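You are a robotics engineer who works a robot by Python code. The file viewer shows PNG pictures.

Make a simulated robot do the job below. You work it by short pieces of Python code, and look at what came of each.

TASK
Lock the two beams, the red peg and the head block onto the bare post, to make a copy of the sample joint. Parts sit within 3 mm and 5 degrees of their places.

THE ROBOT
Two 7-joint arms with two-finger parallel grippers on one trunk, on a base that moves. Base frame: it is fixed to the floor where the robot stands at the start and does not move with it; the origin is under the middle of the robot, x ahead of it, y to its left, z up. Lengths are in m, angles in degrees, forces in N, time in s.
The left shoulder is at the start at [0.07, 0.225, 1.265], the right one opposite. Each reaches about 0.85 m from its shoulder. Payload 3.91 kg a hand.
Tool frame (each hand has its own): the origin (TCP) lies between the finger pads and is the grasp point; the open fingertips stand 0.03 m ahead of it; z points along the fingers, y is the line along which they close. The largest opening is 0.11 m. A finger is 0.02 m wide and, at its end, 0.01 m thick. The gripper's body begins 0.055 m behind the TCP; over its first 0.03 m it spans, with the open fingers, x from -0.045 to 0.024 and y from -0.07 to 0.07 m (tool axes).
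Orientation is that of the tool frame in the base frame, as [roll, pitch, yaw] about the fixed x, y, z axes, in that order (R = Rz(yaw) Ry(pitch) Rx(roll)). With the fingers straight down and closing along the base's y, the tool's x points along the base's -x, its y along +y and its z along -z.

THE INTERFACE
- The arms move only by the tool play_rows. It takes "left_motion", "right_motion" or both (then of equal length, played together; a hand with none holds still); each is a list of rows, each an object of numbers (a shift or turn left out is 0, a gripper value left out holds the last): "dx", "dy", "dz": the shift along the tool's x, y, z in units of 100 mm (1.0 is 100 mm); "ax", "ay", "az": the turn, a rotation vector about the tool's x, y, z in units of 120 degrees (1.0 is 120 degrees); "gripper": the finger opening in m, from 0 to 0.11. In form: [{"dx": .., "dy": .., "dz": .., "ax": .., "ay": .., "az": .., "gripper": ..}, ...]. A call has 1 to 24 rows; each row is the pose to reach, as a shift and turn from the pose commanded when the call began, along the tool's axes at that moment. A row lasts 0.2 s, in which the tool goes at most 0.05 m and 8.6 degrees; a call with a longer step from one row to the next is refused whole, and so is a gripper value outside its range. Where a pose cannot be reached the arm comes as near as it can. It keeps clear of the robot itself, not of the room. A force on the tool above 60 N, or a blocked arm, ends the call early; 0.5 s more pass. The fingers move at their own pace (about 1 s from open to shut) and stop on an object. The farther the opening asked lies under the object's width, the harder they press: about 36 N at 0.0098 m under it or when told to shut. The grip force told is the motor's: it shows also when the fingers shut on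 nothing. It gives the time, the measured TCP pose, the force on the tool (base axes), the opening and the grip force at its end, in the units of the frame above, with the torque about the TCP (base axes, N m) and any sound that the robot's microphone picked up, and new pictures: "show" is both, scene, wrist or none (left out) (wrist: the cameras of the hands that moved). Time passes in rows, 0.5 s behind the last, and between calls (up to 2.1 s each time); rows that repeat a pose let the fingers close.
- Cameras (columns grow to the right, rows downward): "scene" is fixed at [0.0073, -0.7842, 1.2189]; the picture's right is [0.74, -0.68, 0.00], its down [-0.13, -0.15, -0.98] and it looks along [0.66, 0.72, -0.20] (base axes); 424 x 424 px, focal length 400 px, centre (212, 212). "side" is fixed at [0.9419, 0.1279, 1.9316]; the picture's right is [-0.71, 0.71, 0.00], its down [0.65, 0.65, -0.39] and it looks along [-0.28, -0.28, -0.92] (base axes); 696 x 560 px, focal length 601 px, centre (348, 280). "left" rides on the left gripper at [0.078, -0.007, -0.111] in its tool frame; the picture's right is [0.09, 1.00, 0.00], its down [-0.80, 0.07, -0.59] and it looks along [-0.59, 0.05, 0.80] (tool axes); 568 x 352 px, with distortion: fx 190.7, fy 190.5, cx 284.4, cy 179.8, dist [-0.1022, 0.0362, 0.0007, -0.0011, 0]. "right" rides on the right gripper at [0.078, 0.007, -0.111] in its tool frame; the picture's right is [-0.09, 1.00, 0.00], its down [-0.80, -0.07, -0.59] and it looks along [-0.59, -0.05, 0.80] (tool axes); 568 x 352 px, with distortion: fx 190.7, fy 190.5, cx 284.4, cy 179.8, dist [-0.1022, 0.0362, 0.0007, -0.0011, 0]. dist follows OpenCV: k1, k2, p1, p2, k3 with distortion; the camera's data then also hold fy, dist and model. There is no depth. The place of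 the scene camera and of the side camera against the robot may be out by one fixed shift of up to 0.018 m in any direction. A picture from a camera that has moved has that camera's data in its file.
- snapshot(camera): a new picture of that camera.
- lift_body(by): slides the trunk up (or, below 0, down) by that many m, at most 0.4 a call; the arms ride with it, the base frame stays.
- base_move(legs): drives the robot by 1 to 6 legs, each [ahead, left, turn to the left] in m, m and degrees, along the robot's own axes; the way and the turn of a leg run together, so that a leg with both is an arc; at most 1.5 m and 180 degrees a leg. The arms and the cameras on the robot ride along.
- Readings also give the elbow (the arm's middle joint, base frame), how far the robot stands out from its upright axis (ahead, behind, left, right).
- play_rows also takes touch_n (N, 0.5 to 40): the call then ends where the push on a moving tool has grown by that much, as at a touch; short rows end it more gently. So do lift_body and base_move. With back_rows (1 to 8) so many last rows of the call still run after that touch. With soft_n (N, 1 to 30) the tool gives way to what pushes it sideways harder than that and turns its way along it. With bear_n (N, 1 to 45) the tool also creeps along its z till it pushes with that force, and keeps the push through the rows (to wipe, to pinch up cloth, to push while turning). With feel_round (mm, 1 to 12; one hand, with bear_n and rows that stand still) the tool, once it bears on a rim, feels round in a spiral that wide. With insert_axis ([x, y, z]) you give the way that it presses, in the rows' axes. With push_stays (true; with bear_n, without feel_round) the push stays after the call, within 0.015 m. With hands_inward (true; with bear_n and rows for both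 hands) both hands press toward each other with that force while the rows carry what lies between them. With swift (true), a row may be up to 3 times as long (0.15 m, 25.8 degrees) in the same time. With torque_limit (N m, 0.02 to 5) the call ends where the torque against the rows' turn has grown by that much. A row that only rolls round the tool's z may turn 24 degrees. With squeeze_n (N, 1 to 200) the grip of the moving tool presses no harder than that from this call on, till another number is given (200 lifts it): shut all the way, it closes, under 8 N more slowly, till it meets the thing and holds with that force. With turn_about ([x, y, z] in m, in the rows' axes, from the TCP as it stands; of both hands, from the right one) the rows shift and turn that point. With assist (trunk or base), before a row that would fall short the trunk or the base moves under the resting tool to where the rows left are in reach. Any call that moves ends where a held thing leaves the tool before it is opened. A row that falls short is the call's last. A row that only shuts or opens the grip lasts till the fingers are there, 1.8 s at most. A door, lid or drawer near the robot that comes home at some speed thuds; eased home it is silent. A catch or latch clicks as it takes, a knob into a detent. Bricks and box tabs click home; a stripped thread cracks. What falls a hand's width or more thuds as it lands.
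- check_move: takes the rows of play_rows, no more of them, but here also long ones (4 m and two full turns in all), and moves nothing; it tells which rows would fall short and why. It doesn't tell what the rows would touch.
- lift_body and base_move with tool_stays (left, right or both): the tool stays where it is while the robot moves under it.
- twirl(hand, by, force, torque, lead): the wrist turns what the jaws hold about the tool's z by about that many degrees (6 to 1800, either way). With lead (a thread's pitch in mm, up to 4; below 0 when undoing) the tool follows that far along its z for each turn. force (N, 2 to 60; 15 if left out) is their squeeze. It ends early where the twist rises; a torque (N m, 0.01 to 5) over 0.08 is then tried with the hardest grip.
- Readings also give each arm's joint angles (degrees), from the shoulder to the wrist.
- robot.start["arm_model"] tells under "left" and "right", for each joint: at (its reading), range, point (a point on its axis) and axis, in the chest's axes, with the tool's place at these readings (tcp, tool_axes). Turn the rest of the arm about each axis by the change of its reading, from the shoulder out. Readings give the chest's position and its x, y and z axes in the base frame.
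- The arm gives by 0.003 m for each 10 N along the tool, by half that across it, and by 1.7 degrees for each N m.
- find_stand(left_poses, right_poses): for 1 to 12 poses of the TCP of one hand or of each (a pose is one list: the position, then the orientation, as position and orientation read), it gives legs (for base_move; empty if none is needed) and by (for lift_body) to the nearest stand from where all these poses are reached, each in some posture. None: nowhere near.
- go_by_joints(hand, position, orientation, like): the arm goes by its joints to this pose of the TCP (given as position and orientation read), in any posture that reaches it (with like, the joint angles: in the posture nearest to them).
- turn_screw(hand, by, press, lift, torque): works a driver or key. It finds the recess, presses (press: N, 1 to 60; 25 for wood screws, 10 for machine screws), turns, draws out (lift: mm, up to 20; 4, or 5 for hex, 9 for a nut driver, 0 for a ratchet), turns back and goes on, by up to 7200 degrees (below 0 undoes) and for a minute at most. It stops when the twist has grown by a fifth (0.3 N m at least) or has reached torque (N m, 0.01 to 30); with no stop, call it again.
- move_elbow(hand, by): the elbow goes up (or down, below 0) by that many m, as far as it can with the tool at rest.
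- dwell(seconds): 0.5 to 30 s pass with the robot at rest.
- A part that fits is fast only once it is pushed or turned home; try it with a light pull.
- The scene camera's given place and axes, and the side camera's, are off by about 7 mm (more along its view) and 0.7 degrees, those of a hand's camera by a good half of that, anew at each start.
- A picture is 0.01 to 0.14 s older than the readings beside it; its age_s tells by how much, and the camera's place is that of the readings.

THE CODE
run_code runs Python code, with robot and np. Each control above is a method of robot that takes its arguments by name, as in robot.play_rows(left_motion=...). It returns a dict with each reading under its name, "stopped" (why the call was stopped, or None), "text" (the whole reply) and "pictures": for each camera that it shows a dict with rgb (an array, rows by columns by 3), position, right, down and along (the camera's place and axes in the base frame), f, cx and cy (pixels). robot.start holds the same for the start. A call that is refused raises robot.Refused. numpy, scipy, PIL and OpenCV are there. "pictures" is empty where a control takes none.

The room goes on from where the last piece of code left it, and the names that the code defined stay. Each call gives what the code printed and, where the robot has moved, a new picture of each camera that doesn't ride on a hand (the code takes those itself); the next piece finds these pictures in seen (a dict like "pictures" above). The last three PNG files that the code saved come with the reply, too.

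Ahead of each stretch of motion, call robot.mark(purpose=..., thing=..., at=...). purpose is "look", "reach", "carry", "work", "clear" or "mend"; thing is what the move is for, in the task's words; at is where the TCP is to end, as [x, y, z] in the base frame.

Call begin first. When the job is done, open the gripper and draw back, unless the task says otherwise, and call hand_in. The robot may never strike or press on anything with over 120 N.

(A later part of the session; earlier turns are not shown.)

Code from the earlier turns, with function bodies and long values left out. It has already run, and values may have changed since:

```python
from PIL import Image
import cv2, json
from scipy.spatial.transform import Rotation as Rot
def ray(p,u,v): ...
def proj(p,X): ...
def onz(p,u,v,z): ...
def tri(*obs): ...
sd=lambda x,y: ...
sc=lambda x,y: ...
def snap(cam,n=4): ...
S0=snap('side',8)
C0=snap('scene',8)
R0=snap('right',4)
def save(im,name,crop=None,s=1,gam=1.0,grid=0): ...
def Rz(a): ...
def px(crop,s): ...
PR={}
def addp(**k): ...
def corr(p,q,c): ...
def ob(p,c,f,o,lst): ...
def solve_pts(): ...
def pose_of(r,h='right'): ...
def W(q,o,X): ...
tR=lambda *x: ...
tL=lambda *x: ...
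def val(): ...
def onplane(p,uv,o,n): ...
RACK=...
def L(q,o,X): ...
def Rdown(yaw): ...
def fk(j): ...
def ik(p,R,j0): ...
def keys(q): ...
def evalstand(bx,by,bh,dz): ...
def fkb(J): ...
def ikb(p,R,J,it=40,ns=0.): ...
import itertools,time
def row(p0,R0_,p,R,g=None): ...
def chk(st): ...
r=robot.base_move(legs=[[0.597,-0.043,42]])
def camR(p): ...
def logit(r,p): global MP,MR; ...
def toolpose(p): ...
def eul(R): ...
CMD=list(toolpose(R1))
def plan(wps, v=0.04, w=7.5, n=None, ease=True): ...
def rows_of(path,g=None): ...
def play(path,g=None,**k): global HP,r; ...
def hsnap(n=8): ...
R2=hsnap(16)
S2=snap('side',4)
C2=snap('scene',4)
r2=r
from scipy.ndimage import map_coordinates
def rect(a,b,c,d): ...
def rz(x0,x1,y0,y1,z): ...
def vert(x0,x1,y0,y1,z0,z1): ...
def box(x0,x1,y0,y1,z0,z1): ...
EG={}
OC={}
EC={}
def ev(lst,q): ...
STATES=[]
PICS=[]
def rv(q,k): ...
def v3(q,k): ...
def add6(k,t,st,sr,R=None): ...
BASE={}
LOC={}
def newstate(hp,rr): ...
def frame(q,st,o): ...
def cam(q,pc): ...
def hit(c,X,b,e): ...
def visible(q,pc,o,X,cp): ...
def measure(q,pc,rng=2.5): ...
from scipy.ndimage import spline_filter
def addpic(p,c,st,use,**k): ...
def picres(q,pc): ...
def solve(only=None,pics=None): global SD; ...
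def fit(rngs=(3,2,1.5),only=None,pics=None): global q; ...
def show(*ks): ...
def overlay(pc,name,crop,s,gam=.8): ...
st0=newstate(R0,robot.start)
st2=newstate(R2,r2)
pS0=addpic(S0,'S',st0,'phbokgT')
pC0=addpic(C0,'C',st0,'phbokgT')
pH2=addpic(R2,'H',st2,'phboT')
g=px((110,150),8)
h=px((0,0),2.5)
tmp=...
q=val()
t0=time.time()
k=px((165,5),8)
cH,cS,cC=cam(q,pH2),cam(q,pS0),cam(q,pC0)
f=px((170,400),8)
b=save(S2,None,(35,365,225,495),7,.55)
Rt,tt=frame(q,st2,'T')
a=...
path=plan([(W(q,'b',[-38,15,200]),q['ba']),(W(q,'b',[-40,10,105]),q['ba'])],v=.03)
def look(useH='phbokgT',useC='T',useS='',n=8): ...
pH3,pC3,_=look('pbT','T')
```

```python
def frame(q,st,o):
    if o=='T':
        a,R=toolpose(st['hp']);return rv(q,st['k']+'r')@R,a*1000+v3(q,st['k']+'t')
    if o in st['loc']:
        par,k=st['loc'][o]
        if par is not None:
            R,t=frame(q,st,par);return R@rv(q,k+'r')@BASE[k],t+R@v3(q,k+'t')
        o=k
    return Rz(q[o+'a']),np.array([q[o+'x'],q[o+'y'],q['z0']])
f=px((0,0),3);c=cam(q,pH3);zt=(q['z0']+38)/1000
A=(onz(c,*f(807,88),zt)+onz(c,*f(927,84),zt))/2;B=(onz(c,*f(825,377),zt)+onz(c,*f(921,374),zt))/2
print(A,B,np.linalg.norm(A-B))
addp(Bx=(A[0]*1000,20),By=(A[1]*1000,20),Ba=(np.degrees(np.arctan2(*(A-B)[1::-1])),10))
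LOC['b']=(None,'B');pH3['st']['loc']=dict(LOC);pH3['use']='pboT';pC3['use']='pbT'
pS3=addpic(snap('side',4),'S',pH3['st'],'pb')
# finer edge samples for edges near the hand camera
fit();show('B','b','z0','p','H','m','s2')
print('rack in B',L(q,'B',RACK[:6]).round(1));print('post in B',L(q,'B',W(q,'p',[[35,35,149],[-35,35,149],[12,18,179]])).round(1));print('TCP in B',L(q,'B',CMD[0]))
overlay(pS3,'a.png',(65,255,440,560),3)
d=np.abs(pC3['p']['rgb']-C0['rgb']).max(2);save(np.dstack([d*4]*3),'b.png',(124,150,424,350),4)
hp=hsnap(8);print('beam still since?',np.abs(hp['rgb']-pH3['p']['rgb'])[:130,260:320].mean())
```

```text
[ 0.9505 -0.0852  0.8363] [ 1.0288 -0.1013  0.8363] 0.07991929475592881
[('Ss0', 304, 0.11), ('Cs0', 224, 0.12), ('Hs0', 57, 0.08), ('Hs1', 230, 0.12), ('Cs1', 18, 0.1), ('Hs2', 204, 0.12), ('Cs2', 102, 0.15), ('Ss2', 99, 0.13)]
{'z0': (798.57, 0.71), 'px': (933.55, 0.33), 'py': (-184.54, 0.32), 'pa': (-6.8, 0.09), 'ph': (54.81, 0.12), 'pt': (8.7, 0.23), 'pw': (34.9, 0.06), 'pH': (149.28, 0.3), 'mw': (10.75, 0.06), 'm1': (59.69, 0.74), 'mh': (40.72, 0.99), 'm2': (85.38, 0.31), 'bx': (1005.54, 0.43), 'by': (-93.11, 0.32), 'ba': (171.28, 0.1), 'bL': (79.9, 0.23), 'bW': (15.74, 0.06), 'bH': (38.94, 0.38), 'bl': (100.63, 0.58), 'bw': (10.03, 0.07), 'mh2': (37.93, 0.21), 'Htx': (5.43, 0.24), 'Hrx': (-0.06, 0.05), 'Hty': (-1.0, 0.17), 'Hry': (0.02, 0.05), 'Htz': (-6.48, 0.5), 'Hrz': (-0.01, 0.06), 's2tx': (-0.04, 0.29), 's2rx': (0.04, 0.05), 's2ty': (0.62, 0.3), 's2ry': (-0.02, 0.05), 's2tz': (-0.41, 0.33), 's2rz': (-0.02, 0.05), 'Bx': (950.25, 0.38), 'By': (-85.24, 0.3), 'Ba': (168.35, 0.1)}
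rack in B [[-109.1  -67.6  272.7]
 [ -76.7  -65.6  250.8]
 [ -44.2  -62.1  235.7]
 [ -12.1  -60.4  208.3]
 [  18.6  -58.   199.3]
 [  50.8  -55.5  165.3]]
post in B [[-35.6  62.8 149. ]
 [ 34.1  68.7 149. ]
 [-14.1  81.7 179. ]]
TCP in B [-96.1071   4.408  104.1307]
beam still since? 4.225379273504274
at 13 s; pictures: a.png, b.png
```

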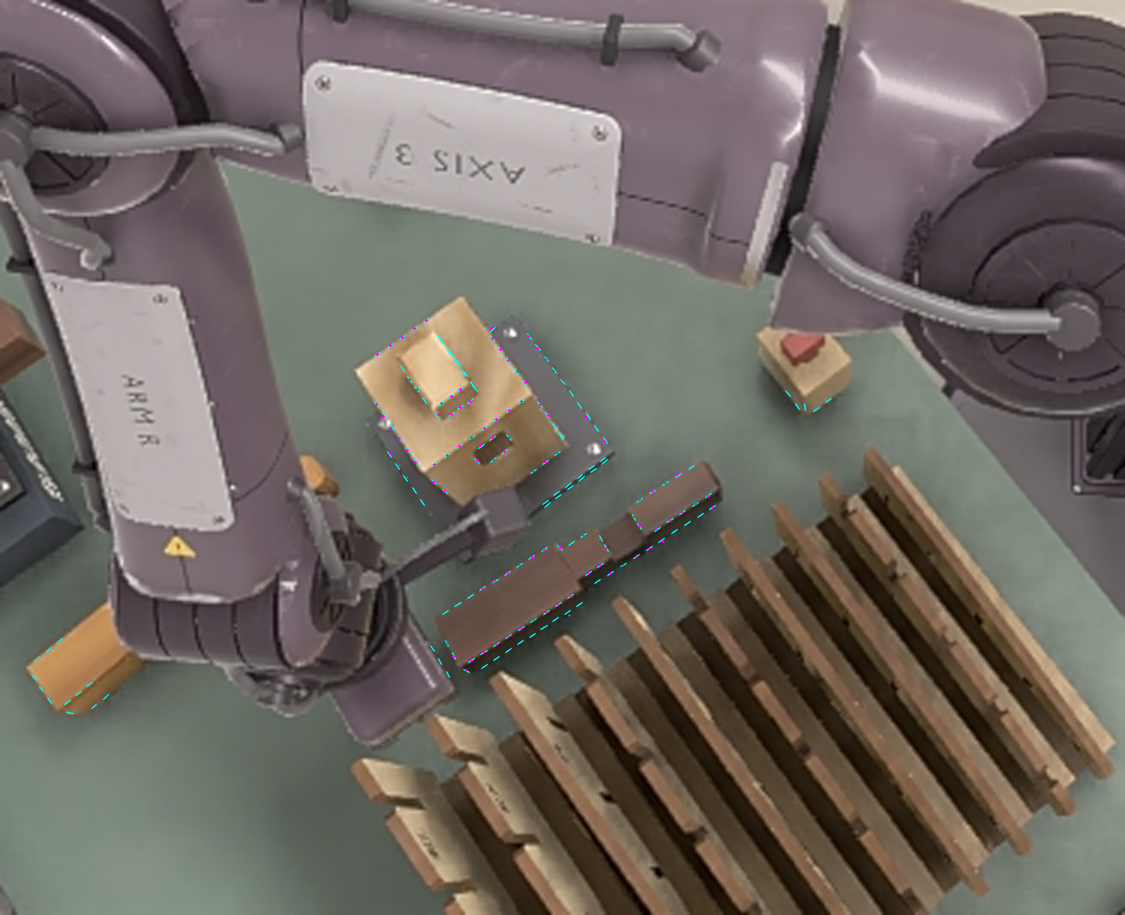

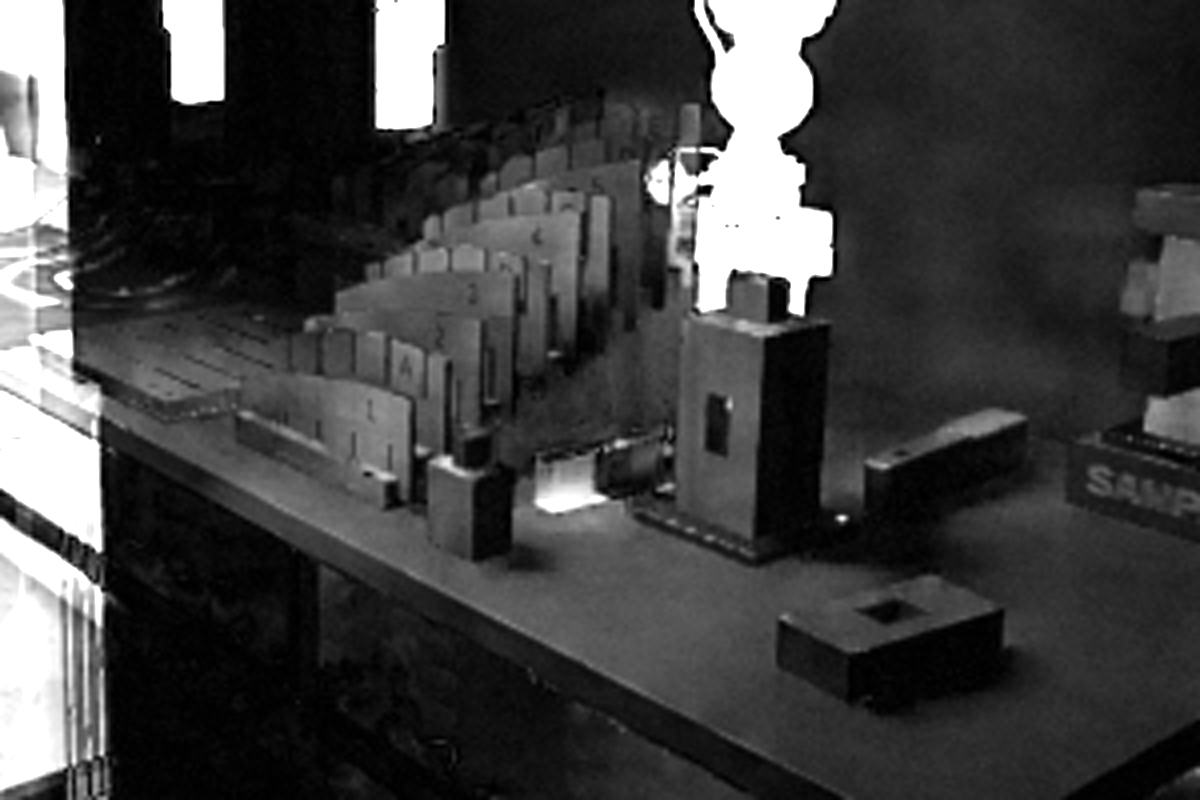

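```python
def frame(q,st,o):
    if o=='T':
        a,R=toolpose(st['hp']);a=(a+np.array(st['r']['right_position']))/2;return rv(q,st['k']+'r')@R,a*1000+v3(q,st['k']+'t')
    if o in st['loc']:
        par,k=st['loc'][o]
        if par is not None:
            R,t=frame(q,st,par);return R@rv(q,k+'r')@BASE[k],t+R@v3(q,k+'t')
        o=k
    return Rz(q[o+'a']),np.array([q[o+'x'],q[o+'y'],q['z0']])
def mark(p,t,at): robot.mark(purpose=p,thing=t,at=[float(v) for v in at])
tg=W(q,'B',[-62,1.5,36]);mark('reach','brown beam',tg)
path=plan([(W(q,'B',[-71,2,70]),q['Ba']),(tg,q['Ba'])],v=.014)
play(path,.050)
pH4,pC4,_=look('pbT','pb')
fit((2,1.5));show('B','z0','s3')
R,t=frame(q,pH4['st'],'T');print(L(q,'B',t/1000),eul(R))
overlay(pH4,'a.png',(0,0,568,260),3)
```

```text
rows 7 stop None | err mm [ 0.2 -1.8 -0.3] deg [-0.17  0.12  0.19]
time: 14.4
right_position: [1.0123, -0.1008, 0.8346]
right_orientation: [-179.8, 0.0, 168.4]
right_ft_force: [-0.3, -0.7, -0.4]
right_ft_torque: [-0.03, -0.02, -0.01]
right_grip_width: 0.0498
right_grasp_force: 0.1
right_joint angles: [35.6, 90.3, -110.5, 97.1, -15.2, -6.9, 145.4]
right_elbow: [0.969, -0.1692, 1.374]
right joints allow a turn about the tool's z of: [20.0, -310.0]
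chest position: [0.5659, 0.1719, 1.3943]
[('Ss0', 302, 0.1), ('Cs0', 225, 0.13), ('Hs0', 57, 0.08), ('Hs1', 233, 0.13), ('Cs1', 18, 0.11), ('Hs2', 206, 0.11), ('Cs2', 104, 0.18), ('Ss2', 100, 0.12), ('Hs3', 211, 0.15), ('Cs3', 103, 0.16)]
{'z0': (798.64, 0.63), 'Bx': (950.53, 0.31), 'By': (-85.04, 0.24), 'Ba': (168.32, 0.07), 's3tx': (-0.19, 0.24), 's3rx': (0.07, 0.05), 's3ty': (0.43, 0.24), 's3ry': (0.04, 0.04), 's3tz': (0.16, 0.28), 's3rz': (-0.03, 0.05)}
[-62.7215   2.8171  35.9759] [-179.8725   -0.1388  168.5082]
at 14 s; pictures: scene, side, a.png
```

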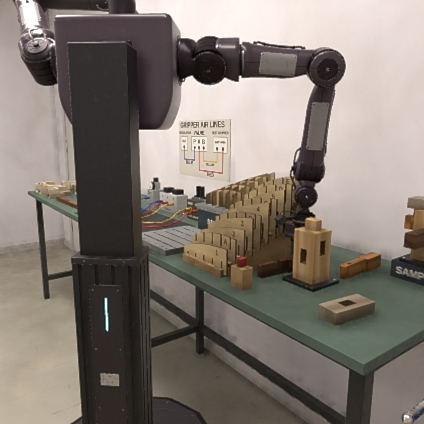

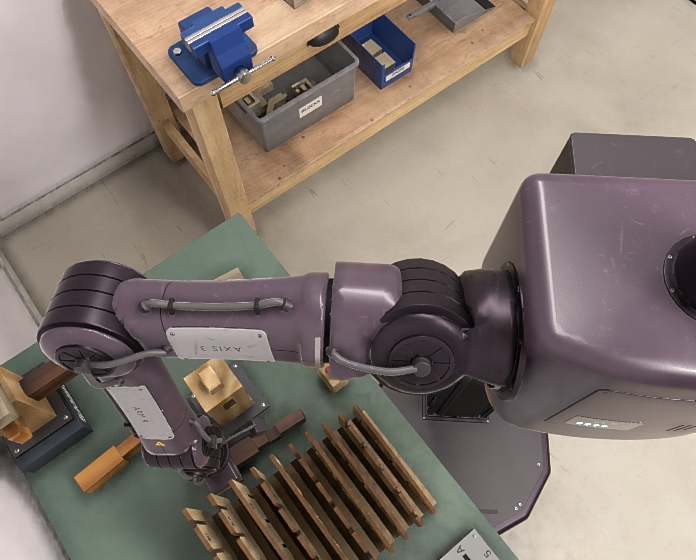

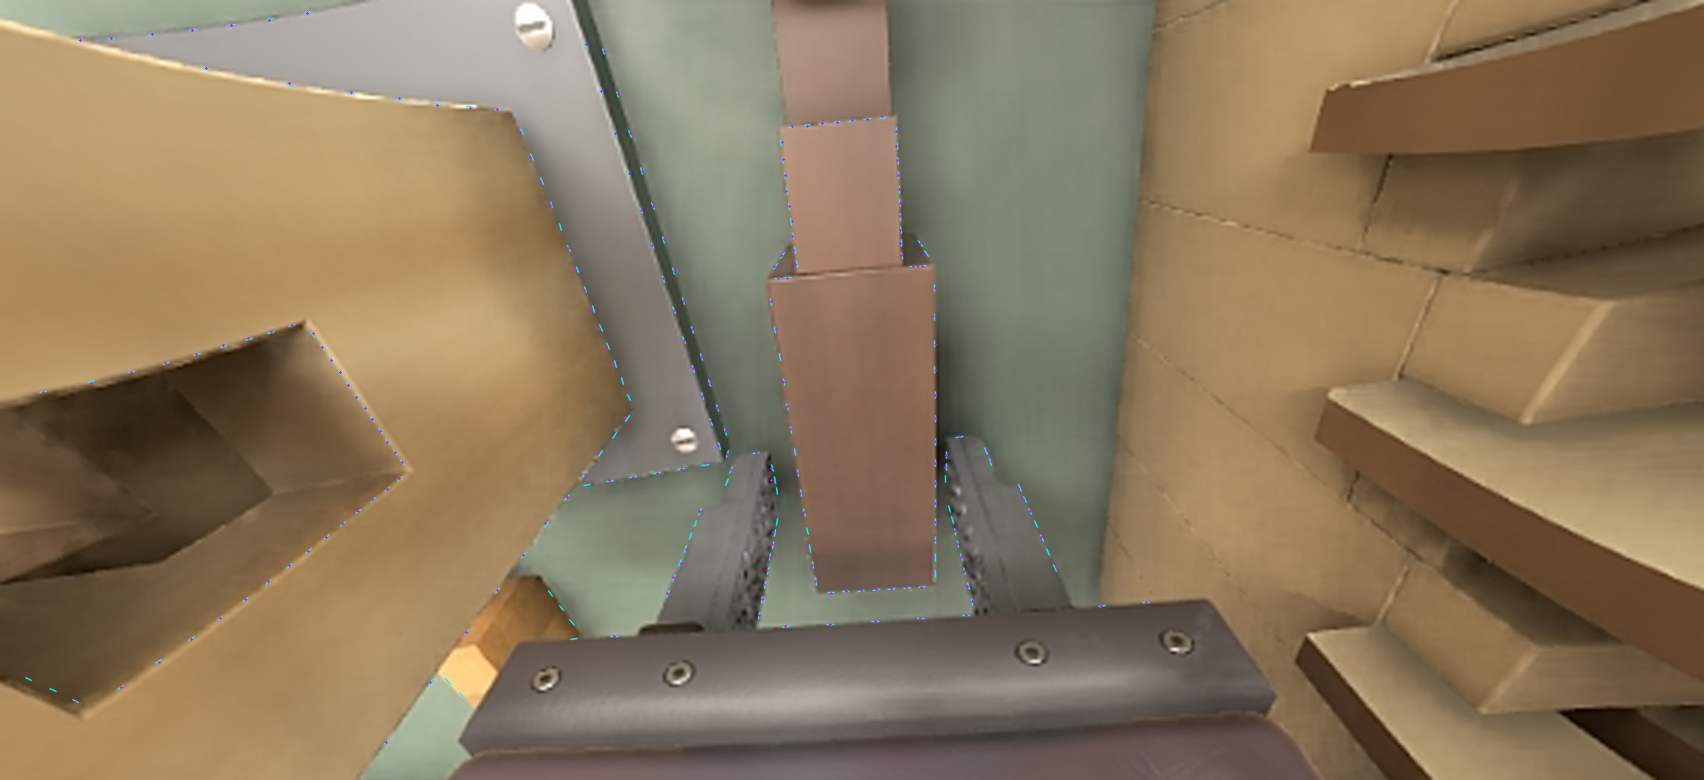

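```python
play([tuple(CMD)],0.0)
pH5,_,_=look('pbT','')
add6('I',(62.7,0,36),3,1,np.diag([1.,-1,-1]));LOC['b']=('T','I');pH5['st']['loc']=dict(LOC)
fit((3,1.5),only=['I','s4'],pics=[pH5]);show('I','s4')
if r['stopped'] is None and .026<r['right_grip_width']<.034:
    mark('carry','brown beam',W(q,'p',[-98,0,97]))
    path=plan([(W(q,'B',[-62.5,2,125]),q['Ba']),(W(q,'B',[-50,16,240]),q['Ba']+4)],v=.03)
    play(path)
    add6('J',(62.7,0,36),3,1,np.diag([1.,-1,-1]));LOC['b']=('T','J')
    pH6,pC6,pS6=look('phbokT','pbT','pb')
    fit((3,1.5));show('I','J','s5','p','m','z0','b')
    overlay(pH6,'a.png',(0,0,568,260),3);overlay(pC6,'b.png',(225,150,390,300),6)
```

```text
rows 1 stop None | err mm [ 0.6 -0.8 -0.1] deg [-0.05 -0.21  0.19]
time: 15.3
right_position: [1.0109, -0.1, 0.8362]
right_orientation: [-179.9, 0.2, 168.6]
right_ft_force: [-0.1, -0.3, -0.2]
right_mean force: [0.23, 0.13, 0.14]
right_ft_torque: [0.0, 0.06, -0.07]
right_grip_width: 0.0316
right_grasp_force: 36.1
right_joint angles: [35.5, 90.3, -110.5, 97.4, -14.8, -7.3, 145.4]
right_elbow: [0.969, -0.1692, 1.374]
right joints allow a turn about the tool's z of: [20.0, -310.0]
chest position: [0.5661, 0.172, 1.3943]
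[('Hs4', 187, 0.16)]
{'s4tx': (0.34, 0.06), 's4rx': (-0.02, 0.04), 's4ty': (0.29, 0.07), 's4ry': (0.1, 0.03), 's4tz': (-0.19, 0.09), 's4rz': (-0.03, 0.04), 'Itx': (62.38, 0.16), 'Irx': (0.32, 0.39), 'Ity': (0.55, 0.25), 'Iry': (-0.29, 0.23), 'Itz': (36.96, 0.28), 'Irz': (0.73, 0.1)}
rows 9 stop None | err mm [-0.3 -0.8 -0.8] deg [-0.09 -0.65 -0.08]
time: 17.6
right_position: [0.9973, -0.11, 1.0393]
right_orientation: [-179.9, 0.7, 172.2]
right_ft_force: [0.3, 0.7, -1.1]
right_ft_torque: [0.01, -0.05, 0.02]
right_grip_width: 0.032
right_grasp_force: 36.4
right_joint angles: [41.4, 130.1, -93.6, 127.9, -38.1, -0.2, 136.7]
right_elbow: [0.8387, -0.208, 1.5275]
right joints allow a turn about the tool's z of: [40.0, -330.0]
chest position: [0.564, 0.171, 1.3946]
[('Ss0', 300, 0.1), ('Cs0', 225, 0.13), ('Hs0', 57, 0.08), ('Hs1', 233, 0.12), ('Cs1', 18, 0.09), ('Hs2', 208, 0.13), ('Cs2', 105, 0.17), ('Ss2', 100, 0.14), ('Hs3', 215, 0.15), ('Cs3', 103, 0.16), ('Hs4', 187, 0.14), ('Hs5', 269, 0.12), ('Cs5', 115, 0.14), ('Ss5', 50, 0.07)]
{'z0': (799.06, 0.56), 'px': (933.96, 0.24), 'py': (-184.09, 0.22), 'pa': (-6.69, 0.06), 'ph': (54.74, 0.08), 'pt': (9.18, 0.13), 'pw': (34.83, 0.04), 'pH': (149.26, 0.22), 'mw': (10.79, 0.02), 'm1': (59.8, 0.53), 'mh': (40.72, 0.71), 'm2': (85.01, 0.17), 'bx': (1005.93, 0.32), 'by': (-92.75, 0.23), 'ba': (171.27, 0.1), 'bL': (79.69, 0.16), 'bW': (15.77, 0.04), 'bH': (38.99, 0.24), 'bl': (100.74, 0.56), 'bw': (9.9, 0.03), 'mh2': (41.01, 0.07), 'Itx': (62.47, 0.26), 'Irx': (0.28, 0.39), 'Ity': (0.5, 0.26), 'Iry': (-0.19, 0.26), 'Itz': (36.43, 0.59), 'Irz': (0.69, 0.11), 'Jtx': (62.83, 0.23), 'Jrx': (0.04, 0.22), 'Jty': (0.45, 0.16), 'Jry': (0.26, 0.19), 'Jtz': (35.63, 0.54), 'Jrz': (0.58, 0.1), 's5tx': (0.12, 0.19), 's5rx': (0.01, 0.04), 's5ty':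 (-0.34, 0.2), 's5ry': (0.04, 0.04), 's5tz': (0.51, 0.26), 's5rz': (0.07, 0.04)}
at 18 s; pictures: scene, side, a.png, b.png
```

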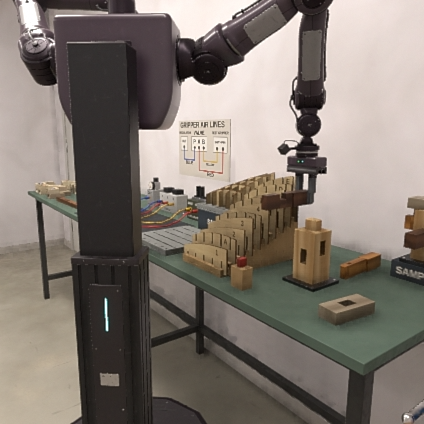

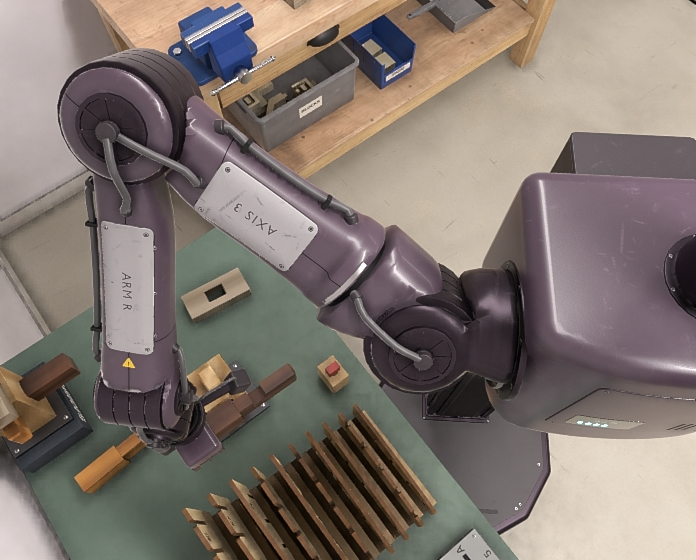

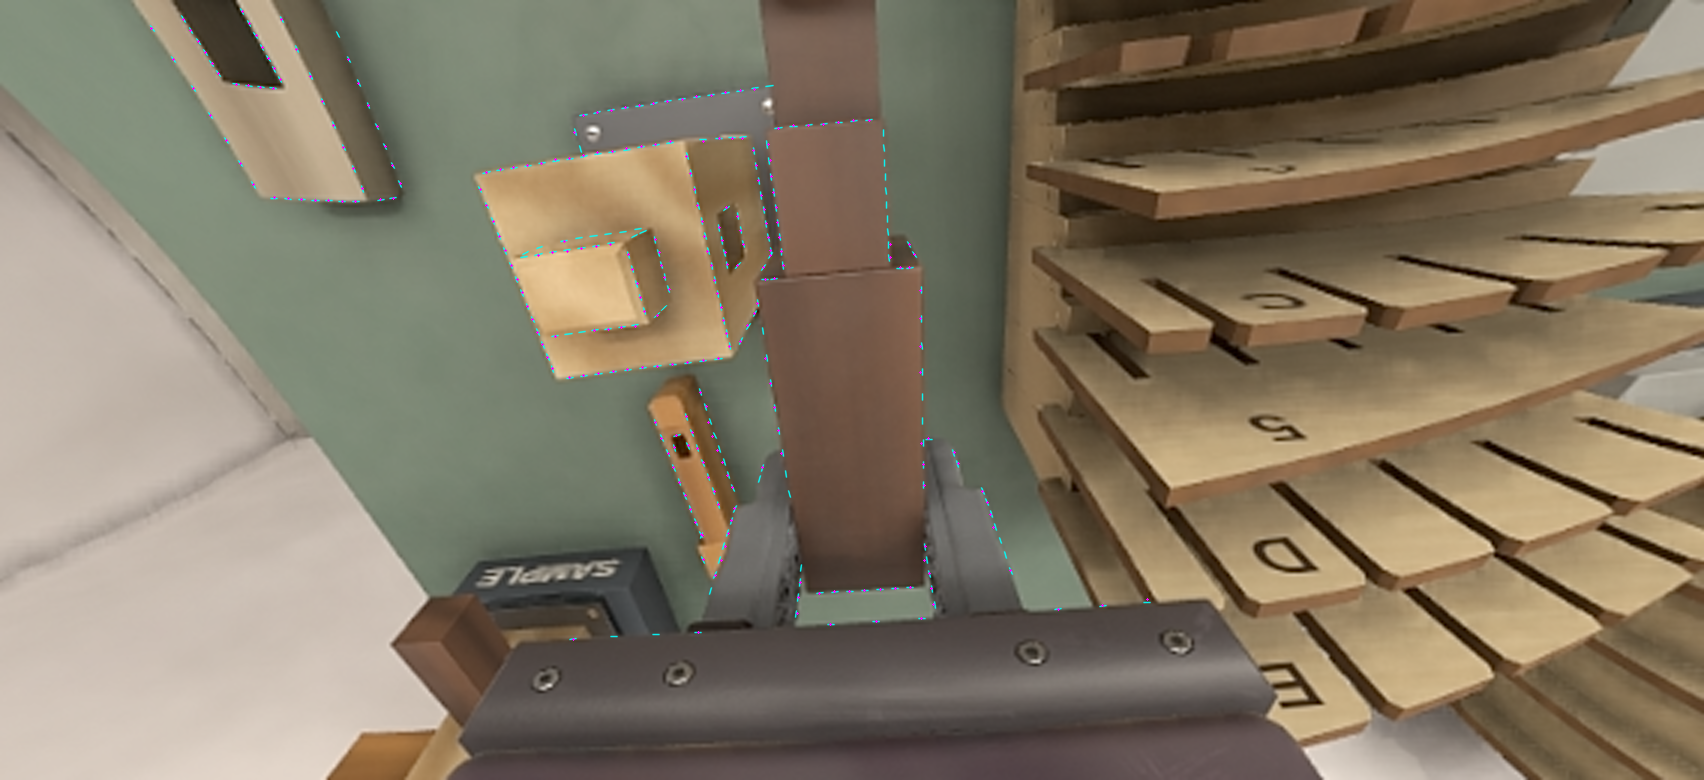

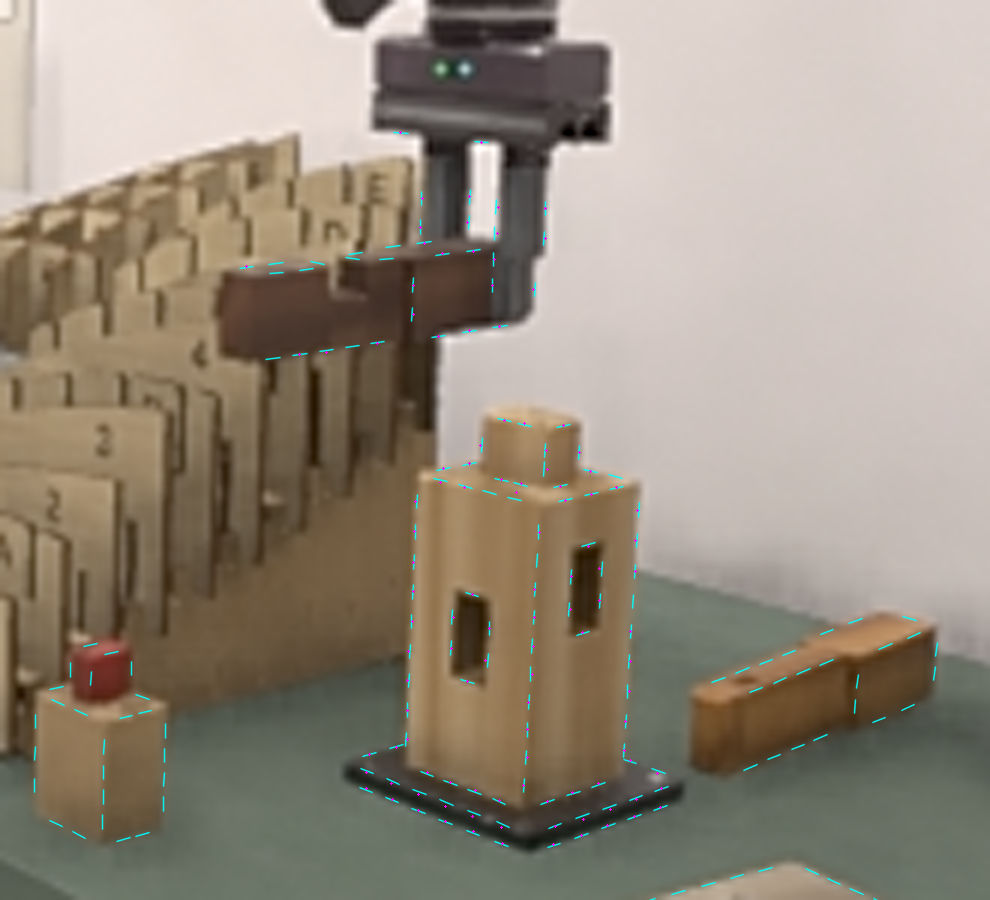

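```python
def surf(b,d=6):
    g=[np.linspace(b[2*i],b[2*i+1],max(2,int((b[2*i+1]-b[2*i])/d)+1)) for i in range(3)];X=np.stack(np.meshgrid(*g,indexing='ij'),-1).reshape(-1,3)
    return X[((X==np.array(b[0::2]))|(X==np.array(b[1::2]))).any(1)]
def clear(path,held=None,G=None):
    st=STATES[-1];qq=dict(q,G=G or st['G'])
    P_={'hand':np.vstack([surf(b) for b in list(ev(OC['T'],qq))+[[30,110,-10,24,-150,-107],[-24,24,-57,57,-105,-54]]])}
    if held:
        k=LOC[held][1];P_['held']=np.vstack([surf(b,4) for b in ev(OC[held],qq)])@(rv(q,k+'r')@BASE[k]).T+v3(q,k+'t')
    ob_=[(o,*frame(q,dict(st,loc=LOC),o),ev(OC[o],qq)) for o in OC if o not in('T',held)]
    Rp,tp=frame(q,st,'p');rk=L(q,'p',RACK)
    ob_+=[('rack',Rp,tp,np.array([[x-16,x+16,y,y+300,0,z+5] for x,y,z in rk])),('sample',Rp,tp,np.array([[225,345,-256,-105,0,58],[249,321,-217,-145,0,232],[168,350,-198,-164,105,150],[268,302,-298,-104,130,175],[257,313,-244,-118,195,230]]))]
    full=[tuple(CMD)]+list(path);best={}
    for i in range(1,len(full)):
        for s in(.5,1):
            p=full[i-1][0]*(1-s)+full[i][0]*s;R=Rot.from_matrix([full[i-1][1],full[i][1]]).mean([1-s+1e-9,s]).as_matrix()
            for n,X in P_.items():
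                Y=X@R.T+p*1000
                for o,Ro,to,bs in ob_:
                    Z=(Y-to)@Ro;d=min(np.linalg.norm(np.maximum(0,np.maximum(b[0::2]-Z,Z-b[1::2])),axis=1).min() for b in bs)
                    if d<best.get((n,o),(60,))[0]: best[(n,o)]=(round(float(d),1),i)
    print('clearances',best);return min([v[0] for v in best.values()]+[60])
def tcp_for(o,X,yaw,par='p'):
    # tool pose that puts held part o at X (mm, in the post's frame) with that yaw
    k=LOC[o][1];Rp,tp=frame(q,dict(STATES[-1],loc=LOC),par);Ro=Rp@Rz(yaw);to=tp+Rp@np.array(X,float);R=Ro@(rv(q,k+'r')@BASE[k]).T
    return (to-R@v3(q,k+'t'))/1000,R
zb=q['m1']+q['mh']/2-q['bH']/2;print(zb)
pre=tcp_for('b',[-35-101-14,0,zb],0)
path=plan([(W(q,'p',[-95,30,240]),255),(W(q,'p',[-200,3,180]),322),pre],v=.04,w=8.1)
print(len(path));c=clear(path,'b');t=robot.check_move(right_motion=rows_of(path))['text'];print(t)
if c>10 and t=='every row is in reach' and len(path)<=24:
    play(path)
    pH7,pC7,pS7=look('phbokgT','pbT','pb')
    fit((3,1.5));show('J','s6','p','m','z0','b','H')
    overlay(pH7,'a.png',(0,0,568,260),3);overlay(pC7,'b.png',(225,200,345,300),9);overlay(pS7,'c.png',(170,300,340,450),6)
```

```text
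60.660703890418944
24
clearances {('hand', 'p'): (33.8, 6), ('hand', 'rack'): (41.6, 1), ('held', 'p'): (13.3, 22), ('hand', 'g'): (50.1, 24), ('hand', 'k'): (37.3, 24), ('held', 'k'): (46.0, 24)}
right hand would fall short: row 24 (row 24: joint 7 at its end (1 is at the shoulder); short by 0.003 m and 124.0 degrees; another posture of the arm reaches the last pose; with assist the robot looks for a place from which the rows are in reach)
at 18 s; pictures: scene, side
```

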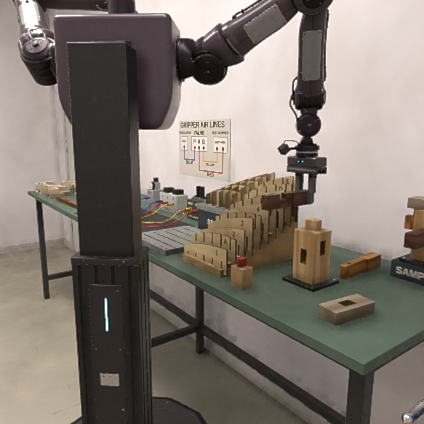

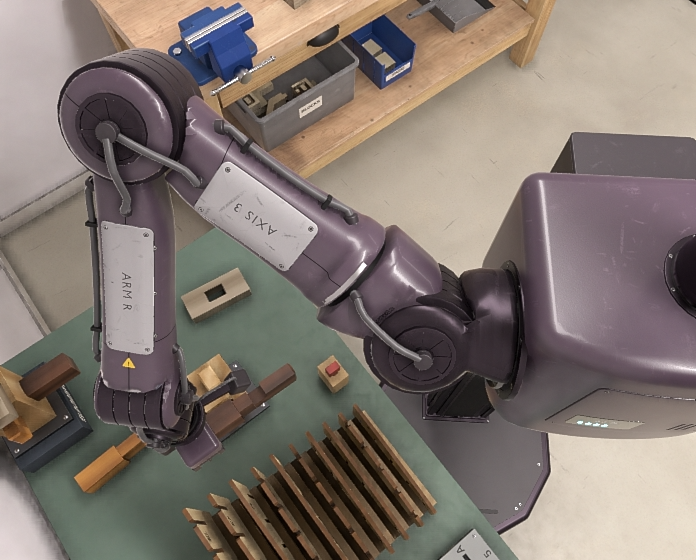

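```python
def rows_of(path,g=None):
    gs=g if isinstance(g,(list,tuple)) else [g]*len(path);out=[];prev=np.zeros(3)
    for (p,R),gg in zip(path,gs):
        w=row(CMD[0],CMD[1],p,R,gg);a=np.array([w['ax'],w['ay'],w['az']]);n=np.linalg.norm(a)
        if n>1 and a@prev<0: a=a*(1-3/n);w['ax'],w['ay'],w['az']=map(float,a)
        prev=a;out.append(w)
    return out
print(rows_of(path)[-2:])
t=robot.check_move(right_motion=rows_of(path))['text'];print(t)
if t=='every row is in reach':
    play(path)
    pH7,pC7,pS7=look('phbokgT','pbT','pb')
    fit((3,1.5));show('J','s6','p','m','z0','b','H')
    overlay(pH7,'a.png',(0,0,568,260),3);overlay(pC7,'b.png',(225,200,345,300),9);overlay(pS7,'c.png',(170,300,340,450),6)
```

```text
[{'dx': 2.6439983710897264, 'dy': -0.8471377802009258, 'dz': 1.3411105353099262, 'ax': -0.002975877716447881, 'ay': 0.00045678646829338344, 'az': -1.489764815509213}, {'dx': 2.6458871617723956, 'dy': -0.8475800538918313, 'dz': 1.4299552554730333, 'ax': -0.0034145226326424546, 'ay': 0.0006098353571558123, 'az': -1.5130923972283756}]
every row is in reach
rows 24 stop None | err mm [-2.  -1.3 -2.2] deg [-0.09 -0.03 -0.15]
time: 23.5
right_position: [0.7233, -0.1614, 0.8943]
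right_orientation: [179.7, 0.2, -6.3]
right_ft_force: [-0.1, 0.0, -1.2]
right_ft_torque: [0.01, 0.08, -0.02]
right_grip_width: 0.032
right_grasp_force: 35.9
right_joint angles: [-10.4, 82.6, -119.1, 115.8, 44.7, -26.7, -60.9]
right_elbow: [0.9483, -0.1782, 1.3408]
right joints allow a turn about the tool's z of: [230.0, -110.0]
chest position: [0.5642, 0.1714, 1.3938]
[('Ss0', 300, 0.11), ('Cs0', 226, 0.14), ('Hs0', 57, 0.1), ('Hs1', 230, 0.12), ('Cs1', 17, 0.07), ('Hs2', 208, 0.13), ('Cs2', 103, 0.17), ('Ss2', 102, 0.15), ('Hs3', 215, 0.15), ('Cs3', 102, 0.17), ('Hs4', 187, 0.16), ('Hs5', 264, 0.12), ('Cs5', 113, 0.16), ('Ss5', 50, 0.07), ('Hs6', 177, 0.13), ('Cs6', 106, 0.16), ('Ss6', 50, 0.16)]
{'z0': (799.33, 0.53), 'px': (933.35, 0.19), 'py': (-184.01, 0.19), 'pa': (-6.68, 0.06), 'ph': (54.72, 0.07), 'pt': (9.15, 0.12), 'pw': (34.83, 0.04), 'pH': (149.47, 0.2), 'mw': (10.79, 0.02), 'm1': (59.91, 0.53), 'mh': (40.75, 0.68), 'm2': (84.98, 0.16), 'bx': (1005.34, 0.29), 'by': (-92.65, 0.21), 'ba': (171.32, 0.1), 'bL': (79.51, 0.15), 'bW': (15.77, 0.04), 'bH': (39.19, 0.21), 'bl': (100.81, 0.56), 'bw': (9.93, 0.03), 'mh2': (41.38, 0.07), 'Htx': (5.43, 0.16), 'Hrx': (-0.1, 0.03), 'Hty': (-0.75, 0.12), 'Hry': (0.1, 0.03), 'Htz': (-7.5, 0.43), 'Hrz': (-0.1, 0.04), 'Jtx': (63.3, 0.18), 'Jrx': (0.18, 0.2), 'Jty': (0.48, 0.14), 'Jry': (0.43, 0.14), 'Jtz': (35.07, 0.49), 'Jrz': (0.57, 0.08), 's6tx': (0.72, 0.29), 's6rx': (0.03, 0.05), 's6ty': (0.25, 0.27), 's6ry': (0.05, 0.05), 's6tz': (-0.34, 0.24), 's6rz': (0.03, 0.05)}
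at 24 s; pictures: scene, side, a.png, b.png, c.png
```

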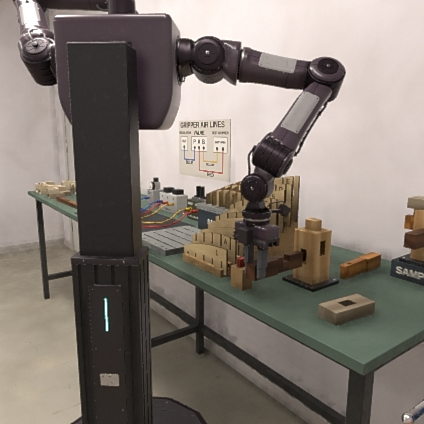

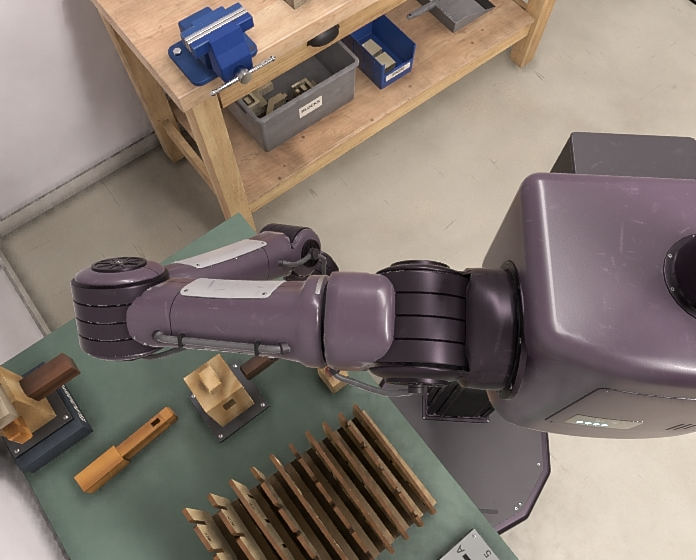

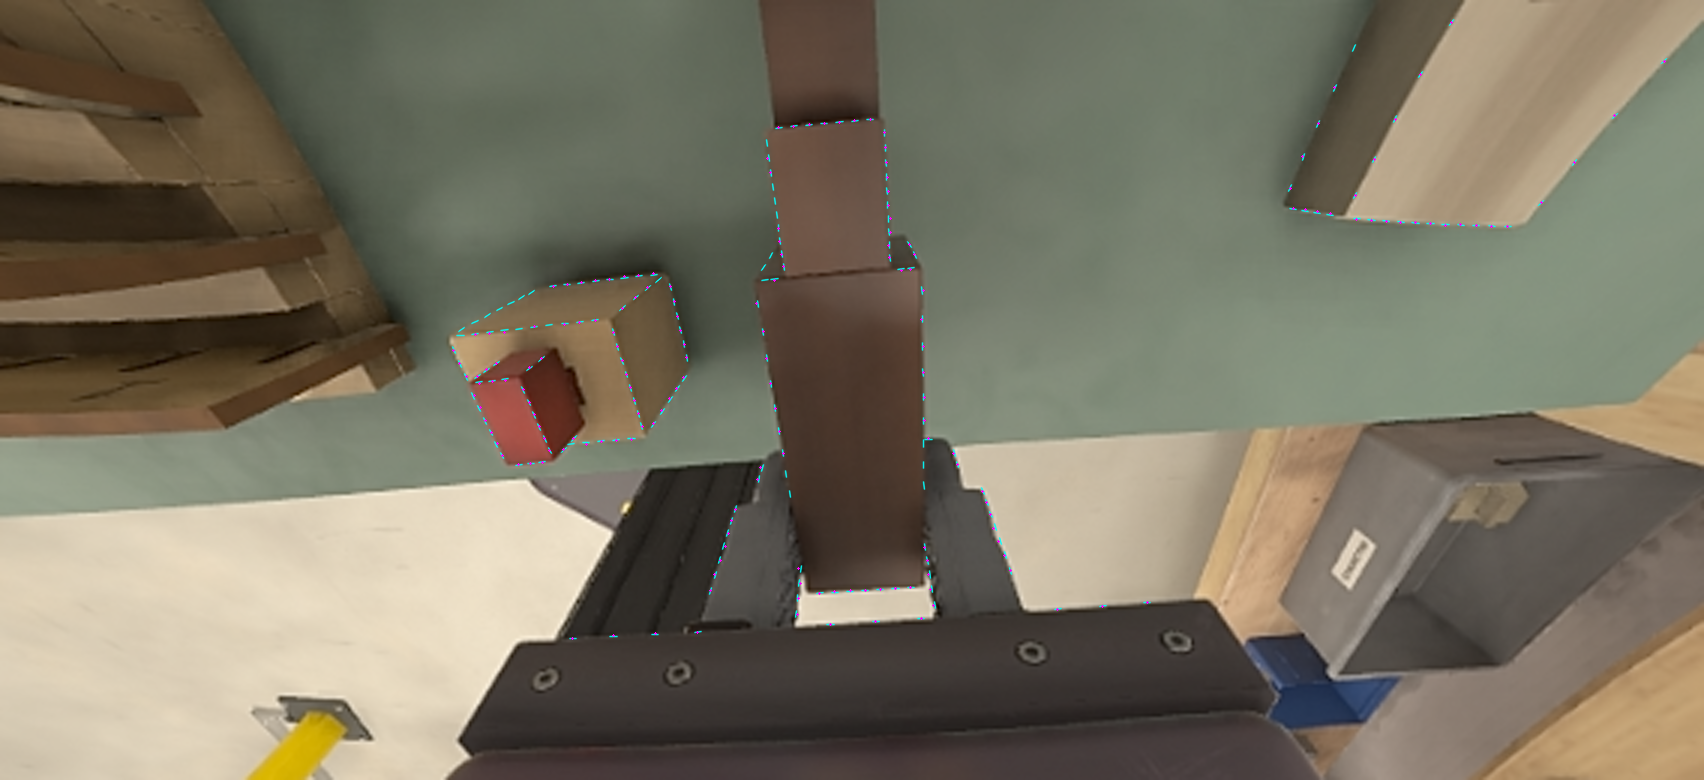

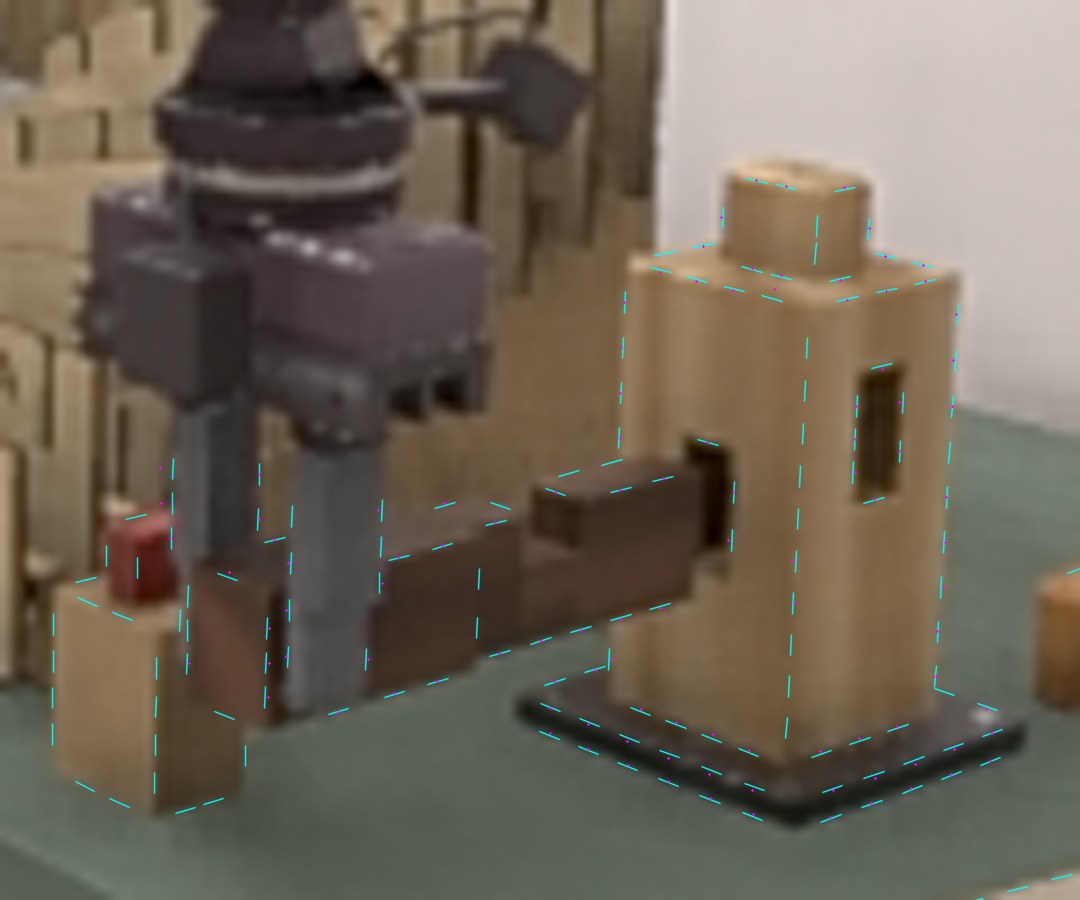

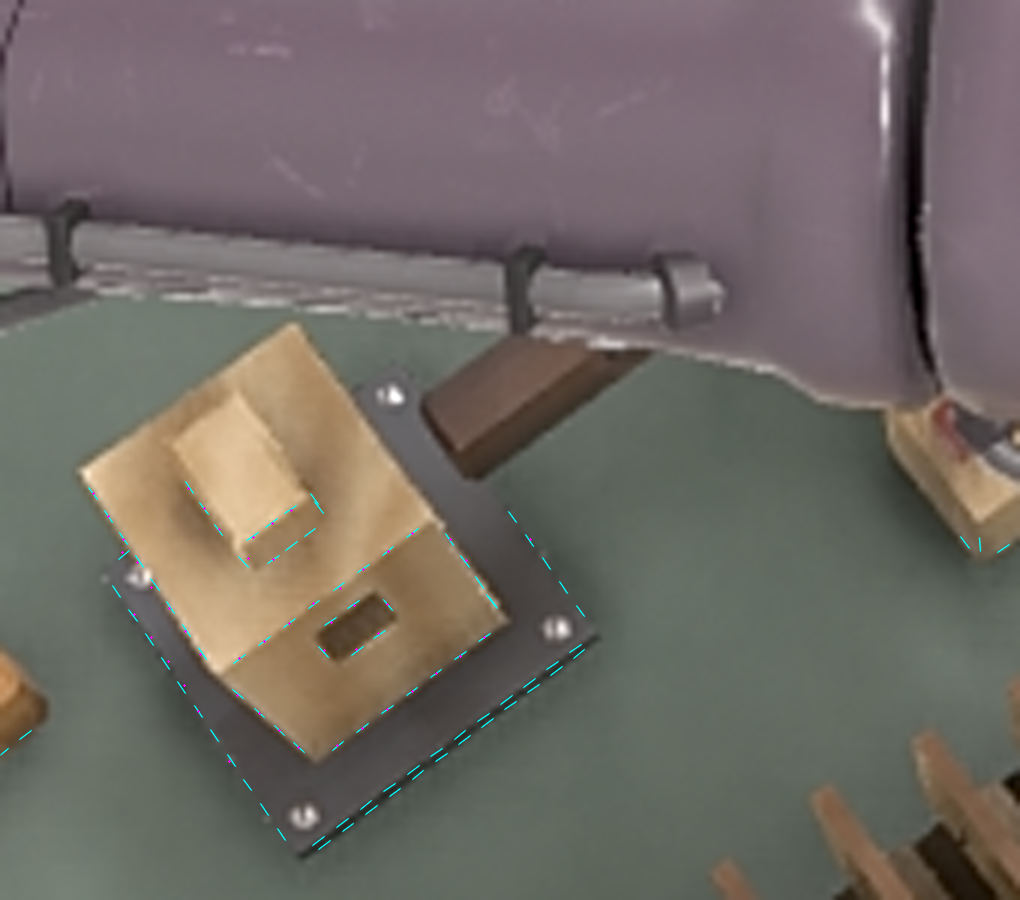

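```python
_vis=visible
def visible(q,pc,o,X,cp):
    if 'poly' not in pc: return _vis(q,pc,o,X,cp)
    ok=_vis(q,dict(pc,c='H'),o,X,cp);uv=proj(cam(q,pc),X/1000)
    return ok&np.array([cv2.pointPolygonTest(np.array(pc['poly'],np.float32),(float(u),float(v)),False)>0 for u,v in uv])
pS7['poly']=[(150,352),(225,354),(300,364),(300,450),(150,450)]
PR['mh'][1:]=41.4,.3
fit((2,1.5));show('J','s6','p','m','z0','b')
def rel(st,o,X,par='p'):
    R,t=frame(q,st,o);Rp,tp=frame(q,st,par);return ((np.array(X,float)@R.T+t-tp)@Rp).round(2),eul(Rp.T@R).round(2)
print(rel(pH7['st'],'b',[[q['bl'],0,q['bH']/2],[0,0,q['bH']/2]]),'mortise z',q['m1']+q['mh']/2)
def objres(pc,o):
    p=cam(q,pc);ii,ss,uv,n=pc['m'][o];R,t=frame(q,pc['st'],o);E=ev(EG[o],dict(q,G=pc['st']['G']))@R.T+t;X=E[ii,0]+(E[ii,1]-E[ii,0])*ss[:,None];e=((uv-proj(p,X/1000))*n).sum(1)
    for i in sorted(set(ii)): print('  ',EG[o][i],n[ii==i][0].round(1),e[ii==i].round(2))
objres(pS7,'b');objres(pC7,'b');objres(pH7,'b')
overlay(pS7,'c.png',(200,340,300,420),10)
a=save(pH7['p'],None,(140,80,240,165),10,.8);Image.fromarray(a).save('a.png')
a=save(pS6['p'],None,(255,350,310,405),14,.6);b=save(pC6['p'],None,(250,175,305,230),14,.6);Image.fromarray(np.hstack([a,b])).save('b.png')
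```

```text
[('Ss0', 304, 0.11), ('Cs0', 228, 0.13), ('Hs0', 57, 0.1), ('Hs1', 231, 0.12), ('Cs1', 17, 0.06), ('Hs2', 208, 0.13), ('Cs2', 106, 0.17), ('Ss2', 105, 0.15), ('Hs3', 216, 0.15), ('Cs3', 103, 0.16), ('Hs4', 187, 0.16), ('Hs5', 269, 0.13), ('Cs5', 116, 0.16), ('Ss5', 50, 0.06), ('Hs6', 178, 0.14), ('Cs6', 106, 0.16), ('Ss6', 84, 0.12)]
{'z0': (799.32, 0.53), 'px': (933.37, 0.19), 'py': (-184.02, 0.19), 'pa': (-6.67, 0.06), 'ph': (54.74, 0.07), 'pt': (9.14, 0.12), 'pw': (34.83, 0.04), 'pH': (149.46, 0.2), 'mw': (10.79, 0.02), 'm1': (59.58, 0.4), 'mh': (41.3, 0.28), 'm2': (84.98, 0.16), 'bx': (1005.39, 0.29), 'by': (-92.65, 0.21), 'ba': (171.31, 0.1), 'bL': (79.57, 0.15), 'bW': (15.78, 0.04), 'bH': (39.1, 0.21), 'bl': (100.84, 0.56), 'bw': (9.93, 0.03), 'mh2': (41.38, 0.07), 'Jtx': (63.28, 0.17), 'Jrx': (0.13, 0.18), 'Jty': (0.5, 0.13), 'Jry': (0.43, 0.13), 'Jtz': (35.06, 0.48), 'Jrz': (0.56, 0.08), 's6tx': (0.74, 0.29), 's6rx': (0.03, 0.05), 's6ty': (0.27, 0.25), 's6ry': (0.06, 0.05), 's6tz': (-0.36, 0.24), 's6rz': (0.03, 0.05)}
(array([[ -47.99,   -1.72,   78.64],
       [-148.83,   -1.51,   78.37]]), array([ 0.02, -0.15, -0.12])) mortise z 80.22802486831412
   ('n2,-bw,bH', 'bl-3,-bw,bH') [-0.6 -0.8] [ 0.06 -0.06]
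   ('n2,bw,bH', 'bl-3,bw,bH') [-0.6 -0.8] [ 0.01  0.02 -0.07 -0.06 -0.09 -0.1 ]
   ('0,bw,0', 'bl-3,bw,0') [-0.6 -0.8] [ 0.02  0.08  0.07  0.06 -0.03  0.03]
   ('-bL,-bW,0', '0,-bW,0') [0.3 1. ] [-0.06  0.02]
   ('-bL,-bW,bH', '0,-bW,bH') [0.3 1. ] [-0.03 -0.08]
   ('0,bW,bH', '-bL,bW,bH') [-0.2 -1. ] [0.07]
   ('-bL,bW,bH', '-bL,-bW,bH') [-0.4  0.9] [-0.5]
   ('-bL,-bW,0', '-bL,-bW,bH') [1. 0.] [0.34 0.36 0.31]
   ('-bL,bW,0', '-bL,bW,bH') [1. 0.] [0.27]
   ('0,-bw,bH', 'n1,-bw,bH') [0.3 1. ] [-0.09]
   ('n2,-bw,bH', 'bl-3,-bw,bH') [0.3 1. ] [ 0.01 -0.06]
   ('0,-bw,0', 'bl-3,-bw,0') [0.3 1. ] [0.03 0.1  0.17 0.18 0.29]
   ('n2,-bw,bH', 'n2,bw,bH') [ 0.3 -0.9] [0.03]
   ('-bL,-bW,bH', '0,-bW,bH') [ 1. -0.] [ 0.22  0.26  0.27  0.22 -0.2   0.46]
   ('0,bW,bH', '-bL,bW,bH') [-1.   0.2] [ 0.66 -0.19  0.19  0.15  0.07 -0.04 -0.21]
   ('-bL,bW,bH', '-bL,-bW,bH') [0.1 1. ] [ 0.12 -0.18 -0.14  0.11 -0.03 -0.18  0.07]
   ('0,-bW,0', '0,-bW,bH') [-0.9  0.5] [0.02 0.07]
   ('0,-bw,bH', 'n1,-bw,bH') [ 1. -0.] [-0.19 -0.41  0.64  0.58  0.27  0.33  0.36  0.28 -0.01  0.13]
   ('0,-bw,bH', '0,-bW,bH') [0.1 1. ] [0.41 0.61]
   ('0,bw,bH', 'n1,bw,bH') [ 1.  -0.1] [-0.08 -0.   -0.14 -0.01 -0.21 -0.46]
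   ('0,bw,bH', '0,bW,bH') [-0.1 -1. ] [-0.33]
   ('n1,-bw,bH', 'n1,bw,bH') [-0.1 -1. ] [ 0.14  0.08 -0.02 -0.    0.2  -0.11  0.19]
at 24 s; pictures: c.png, a.png, b.png
```

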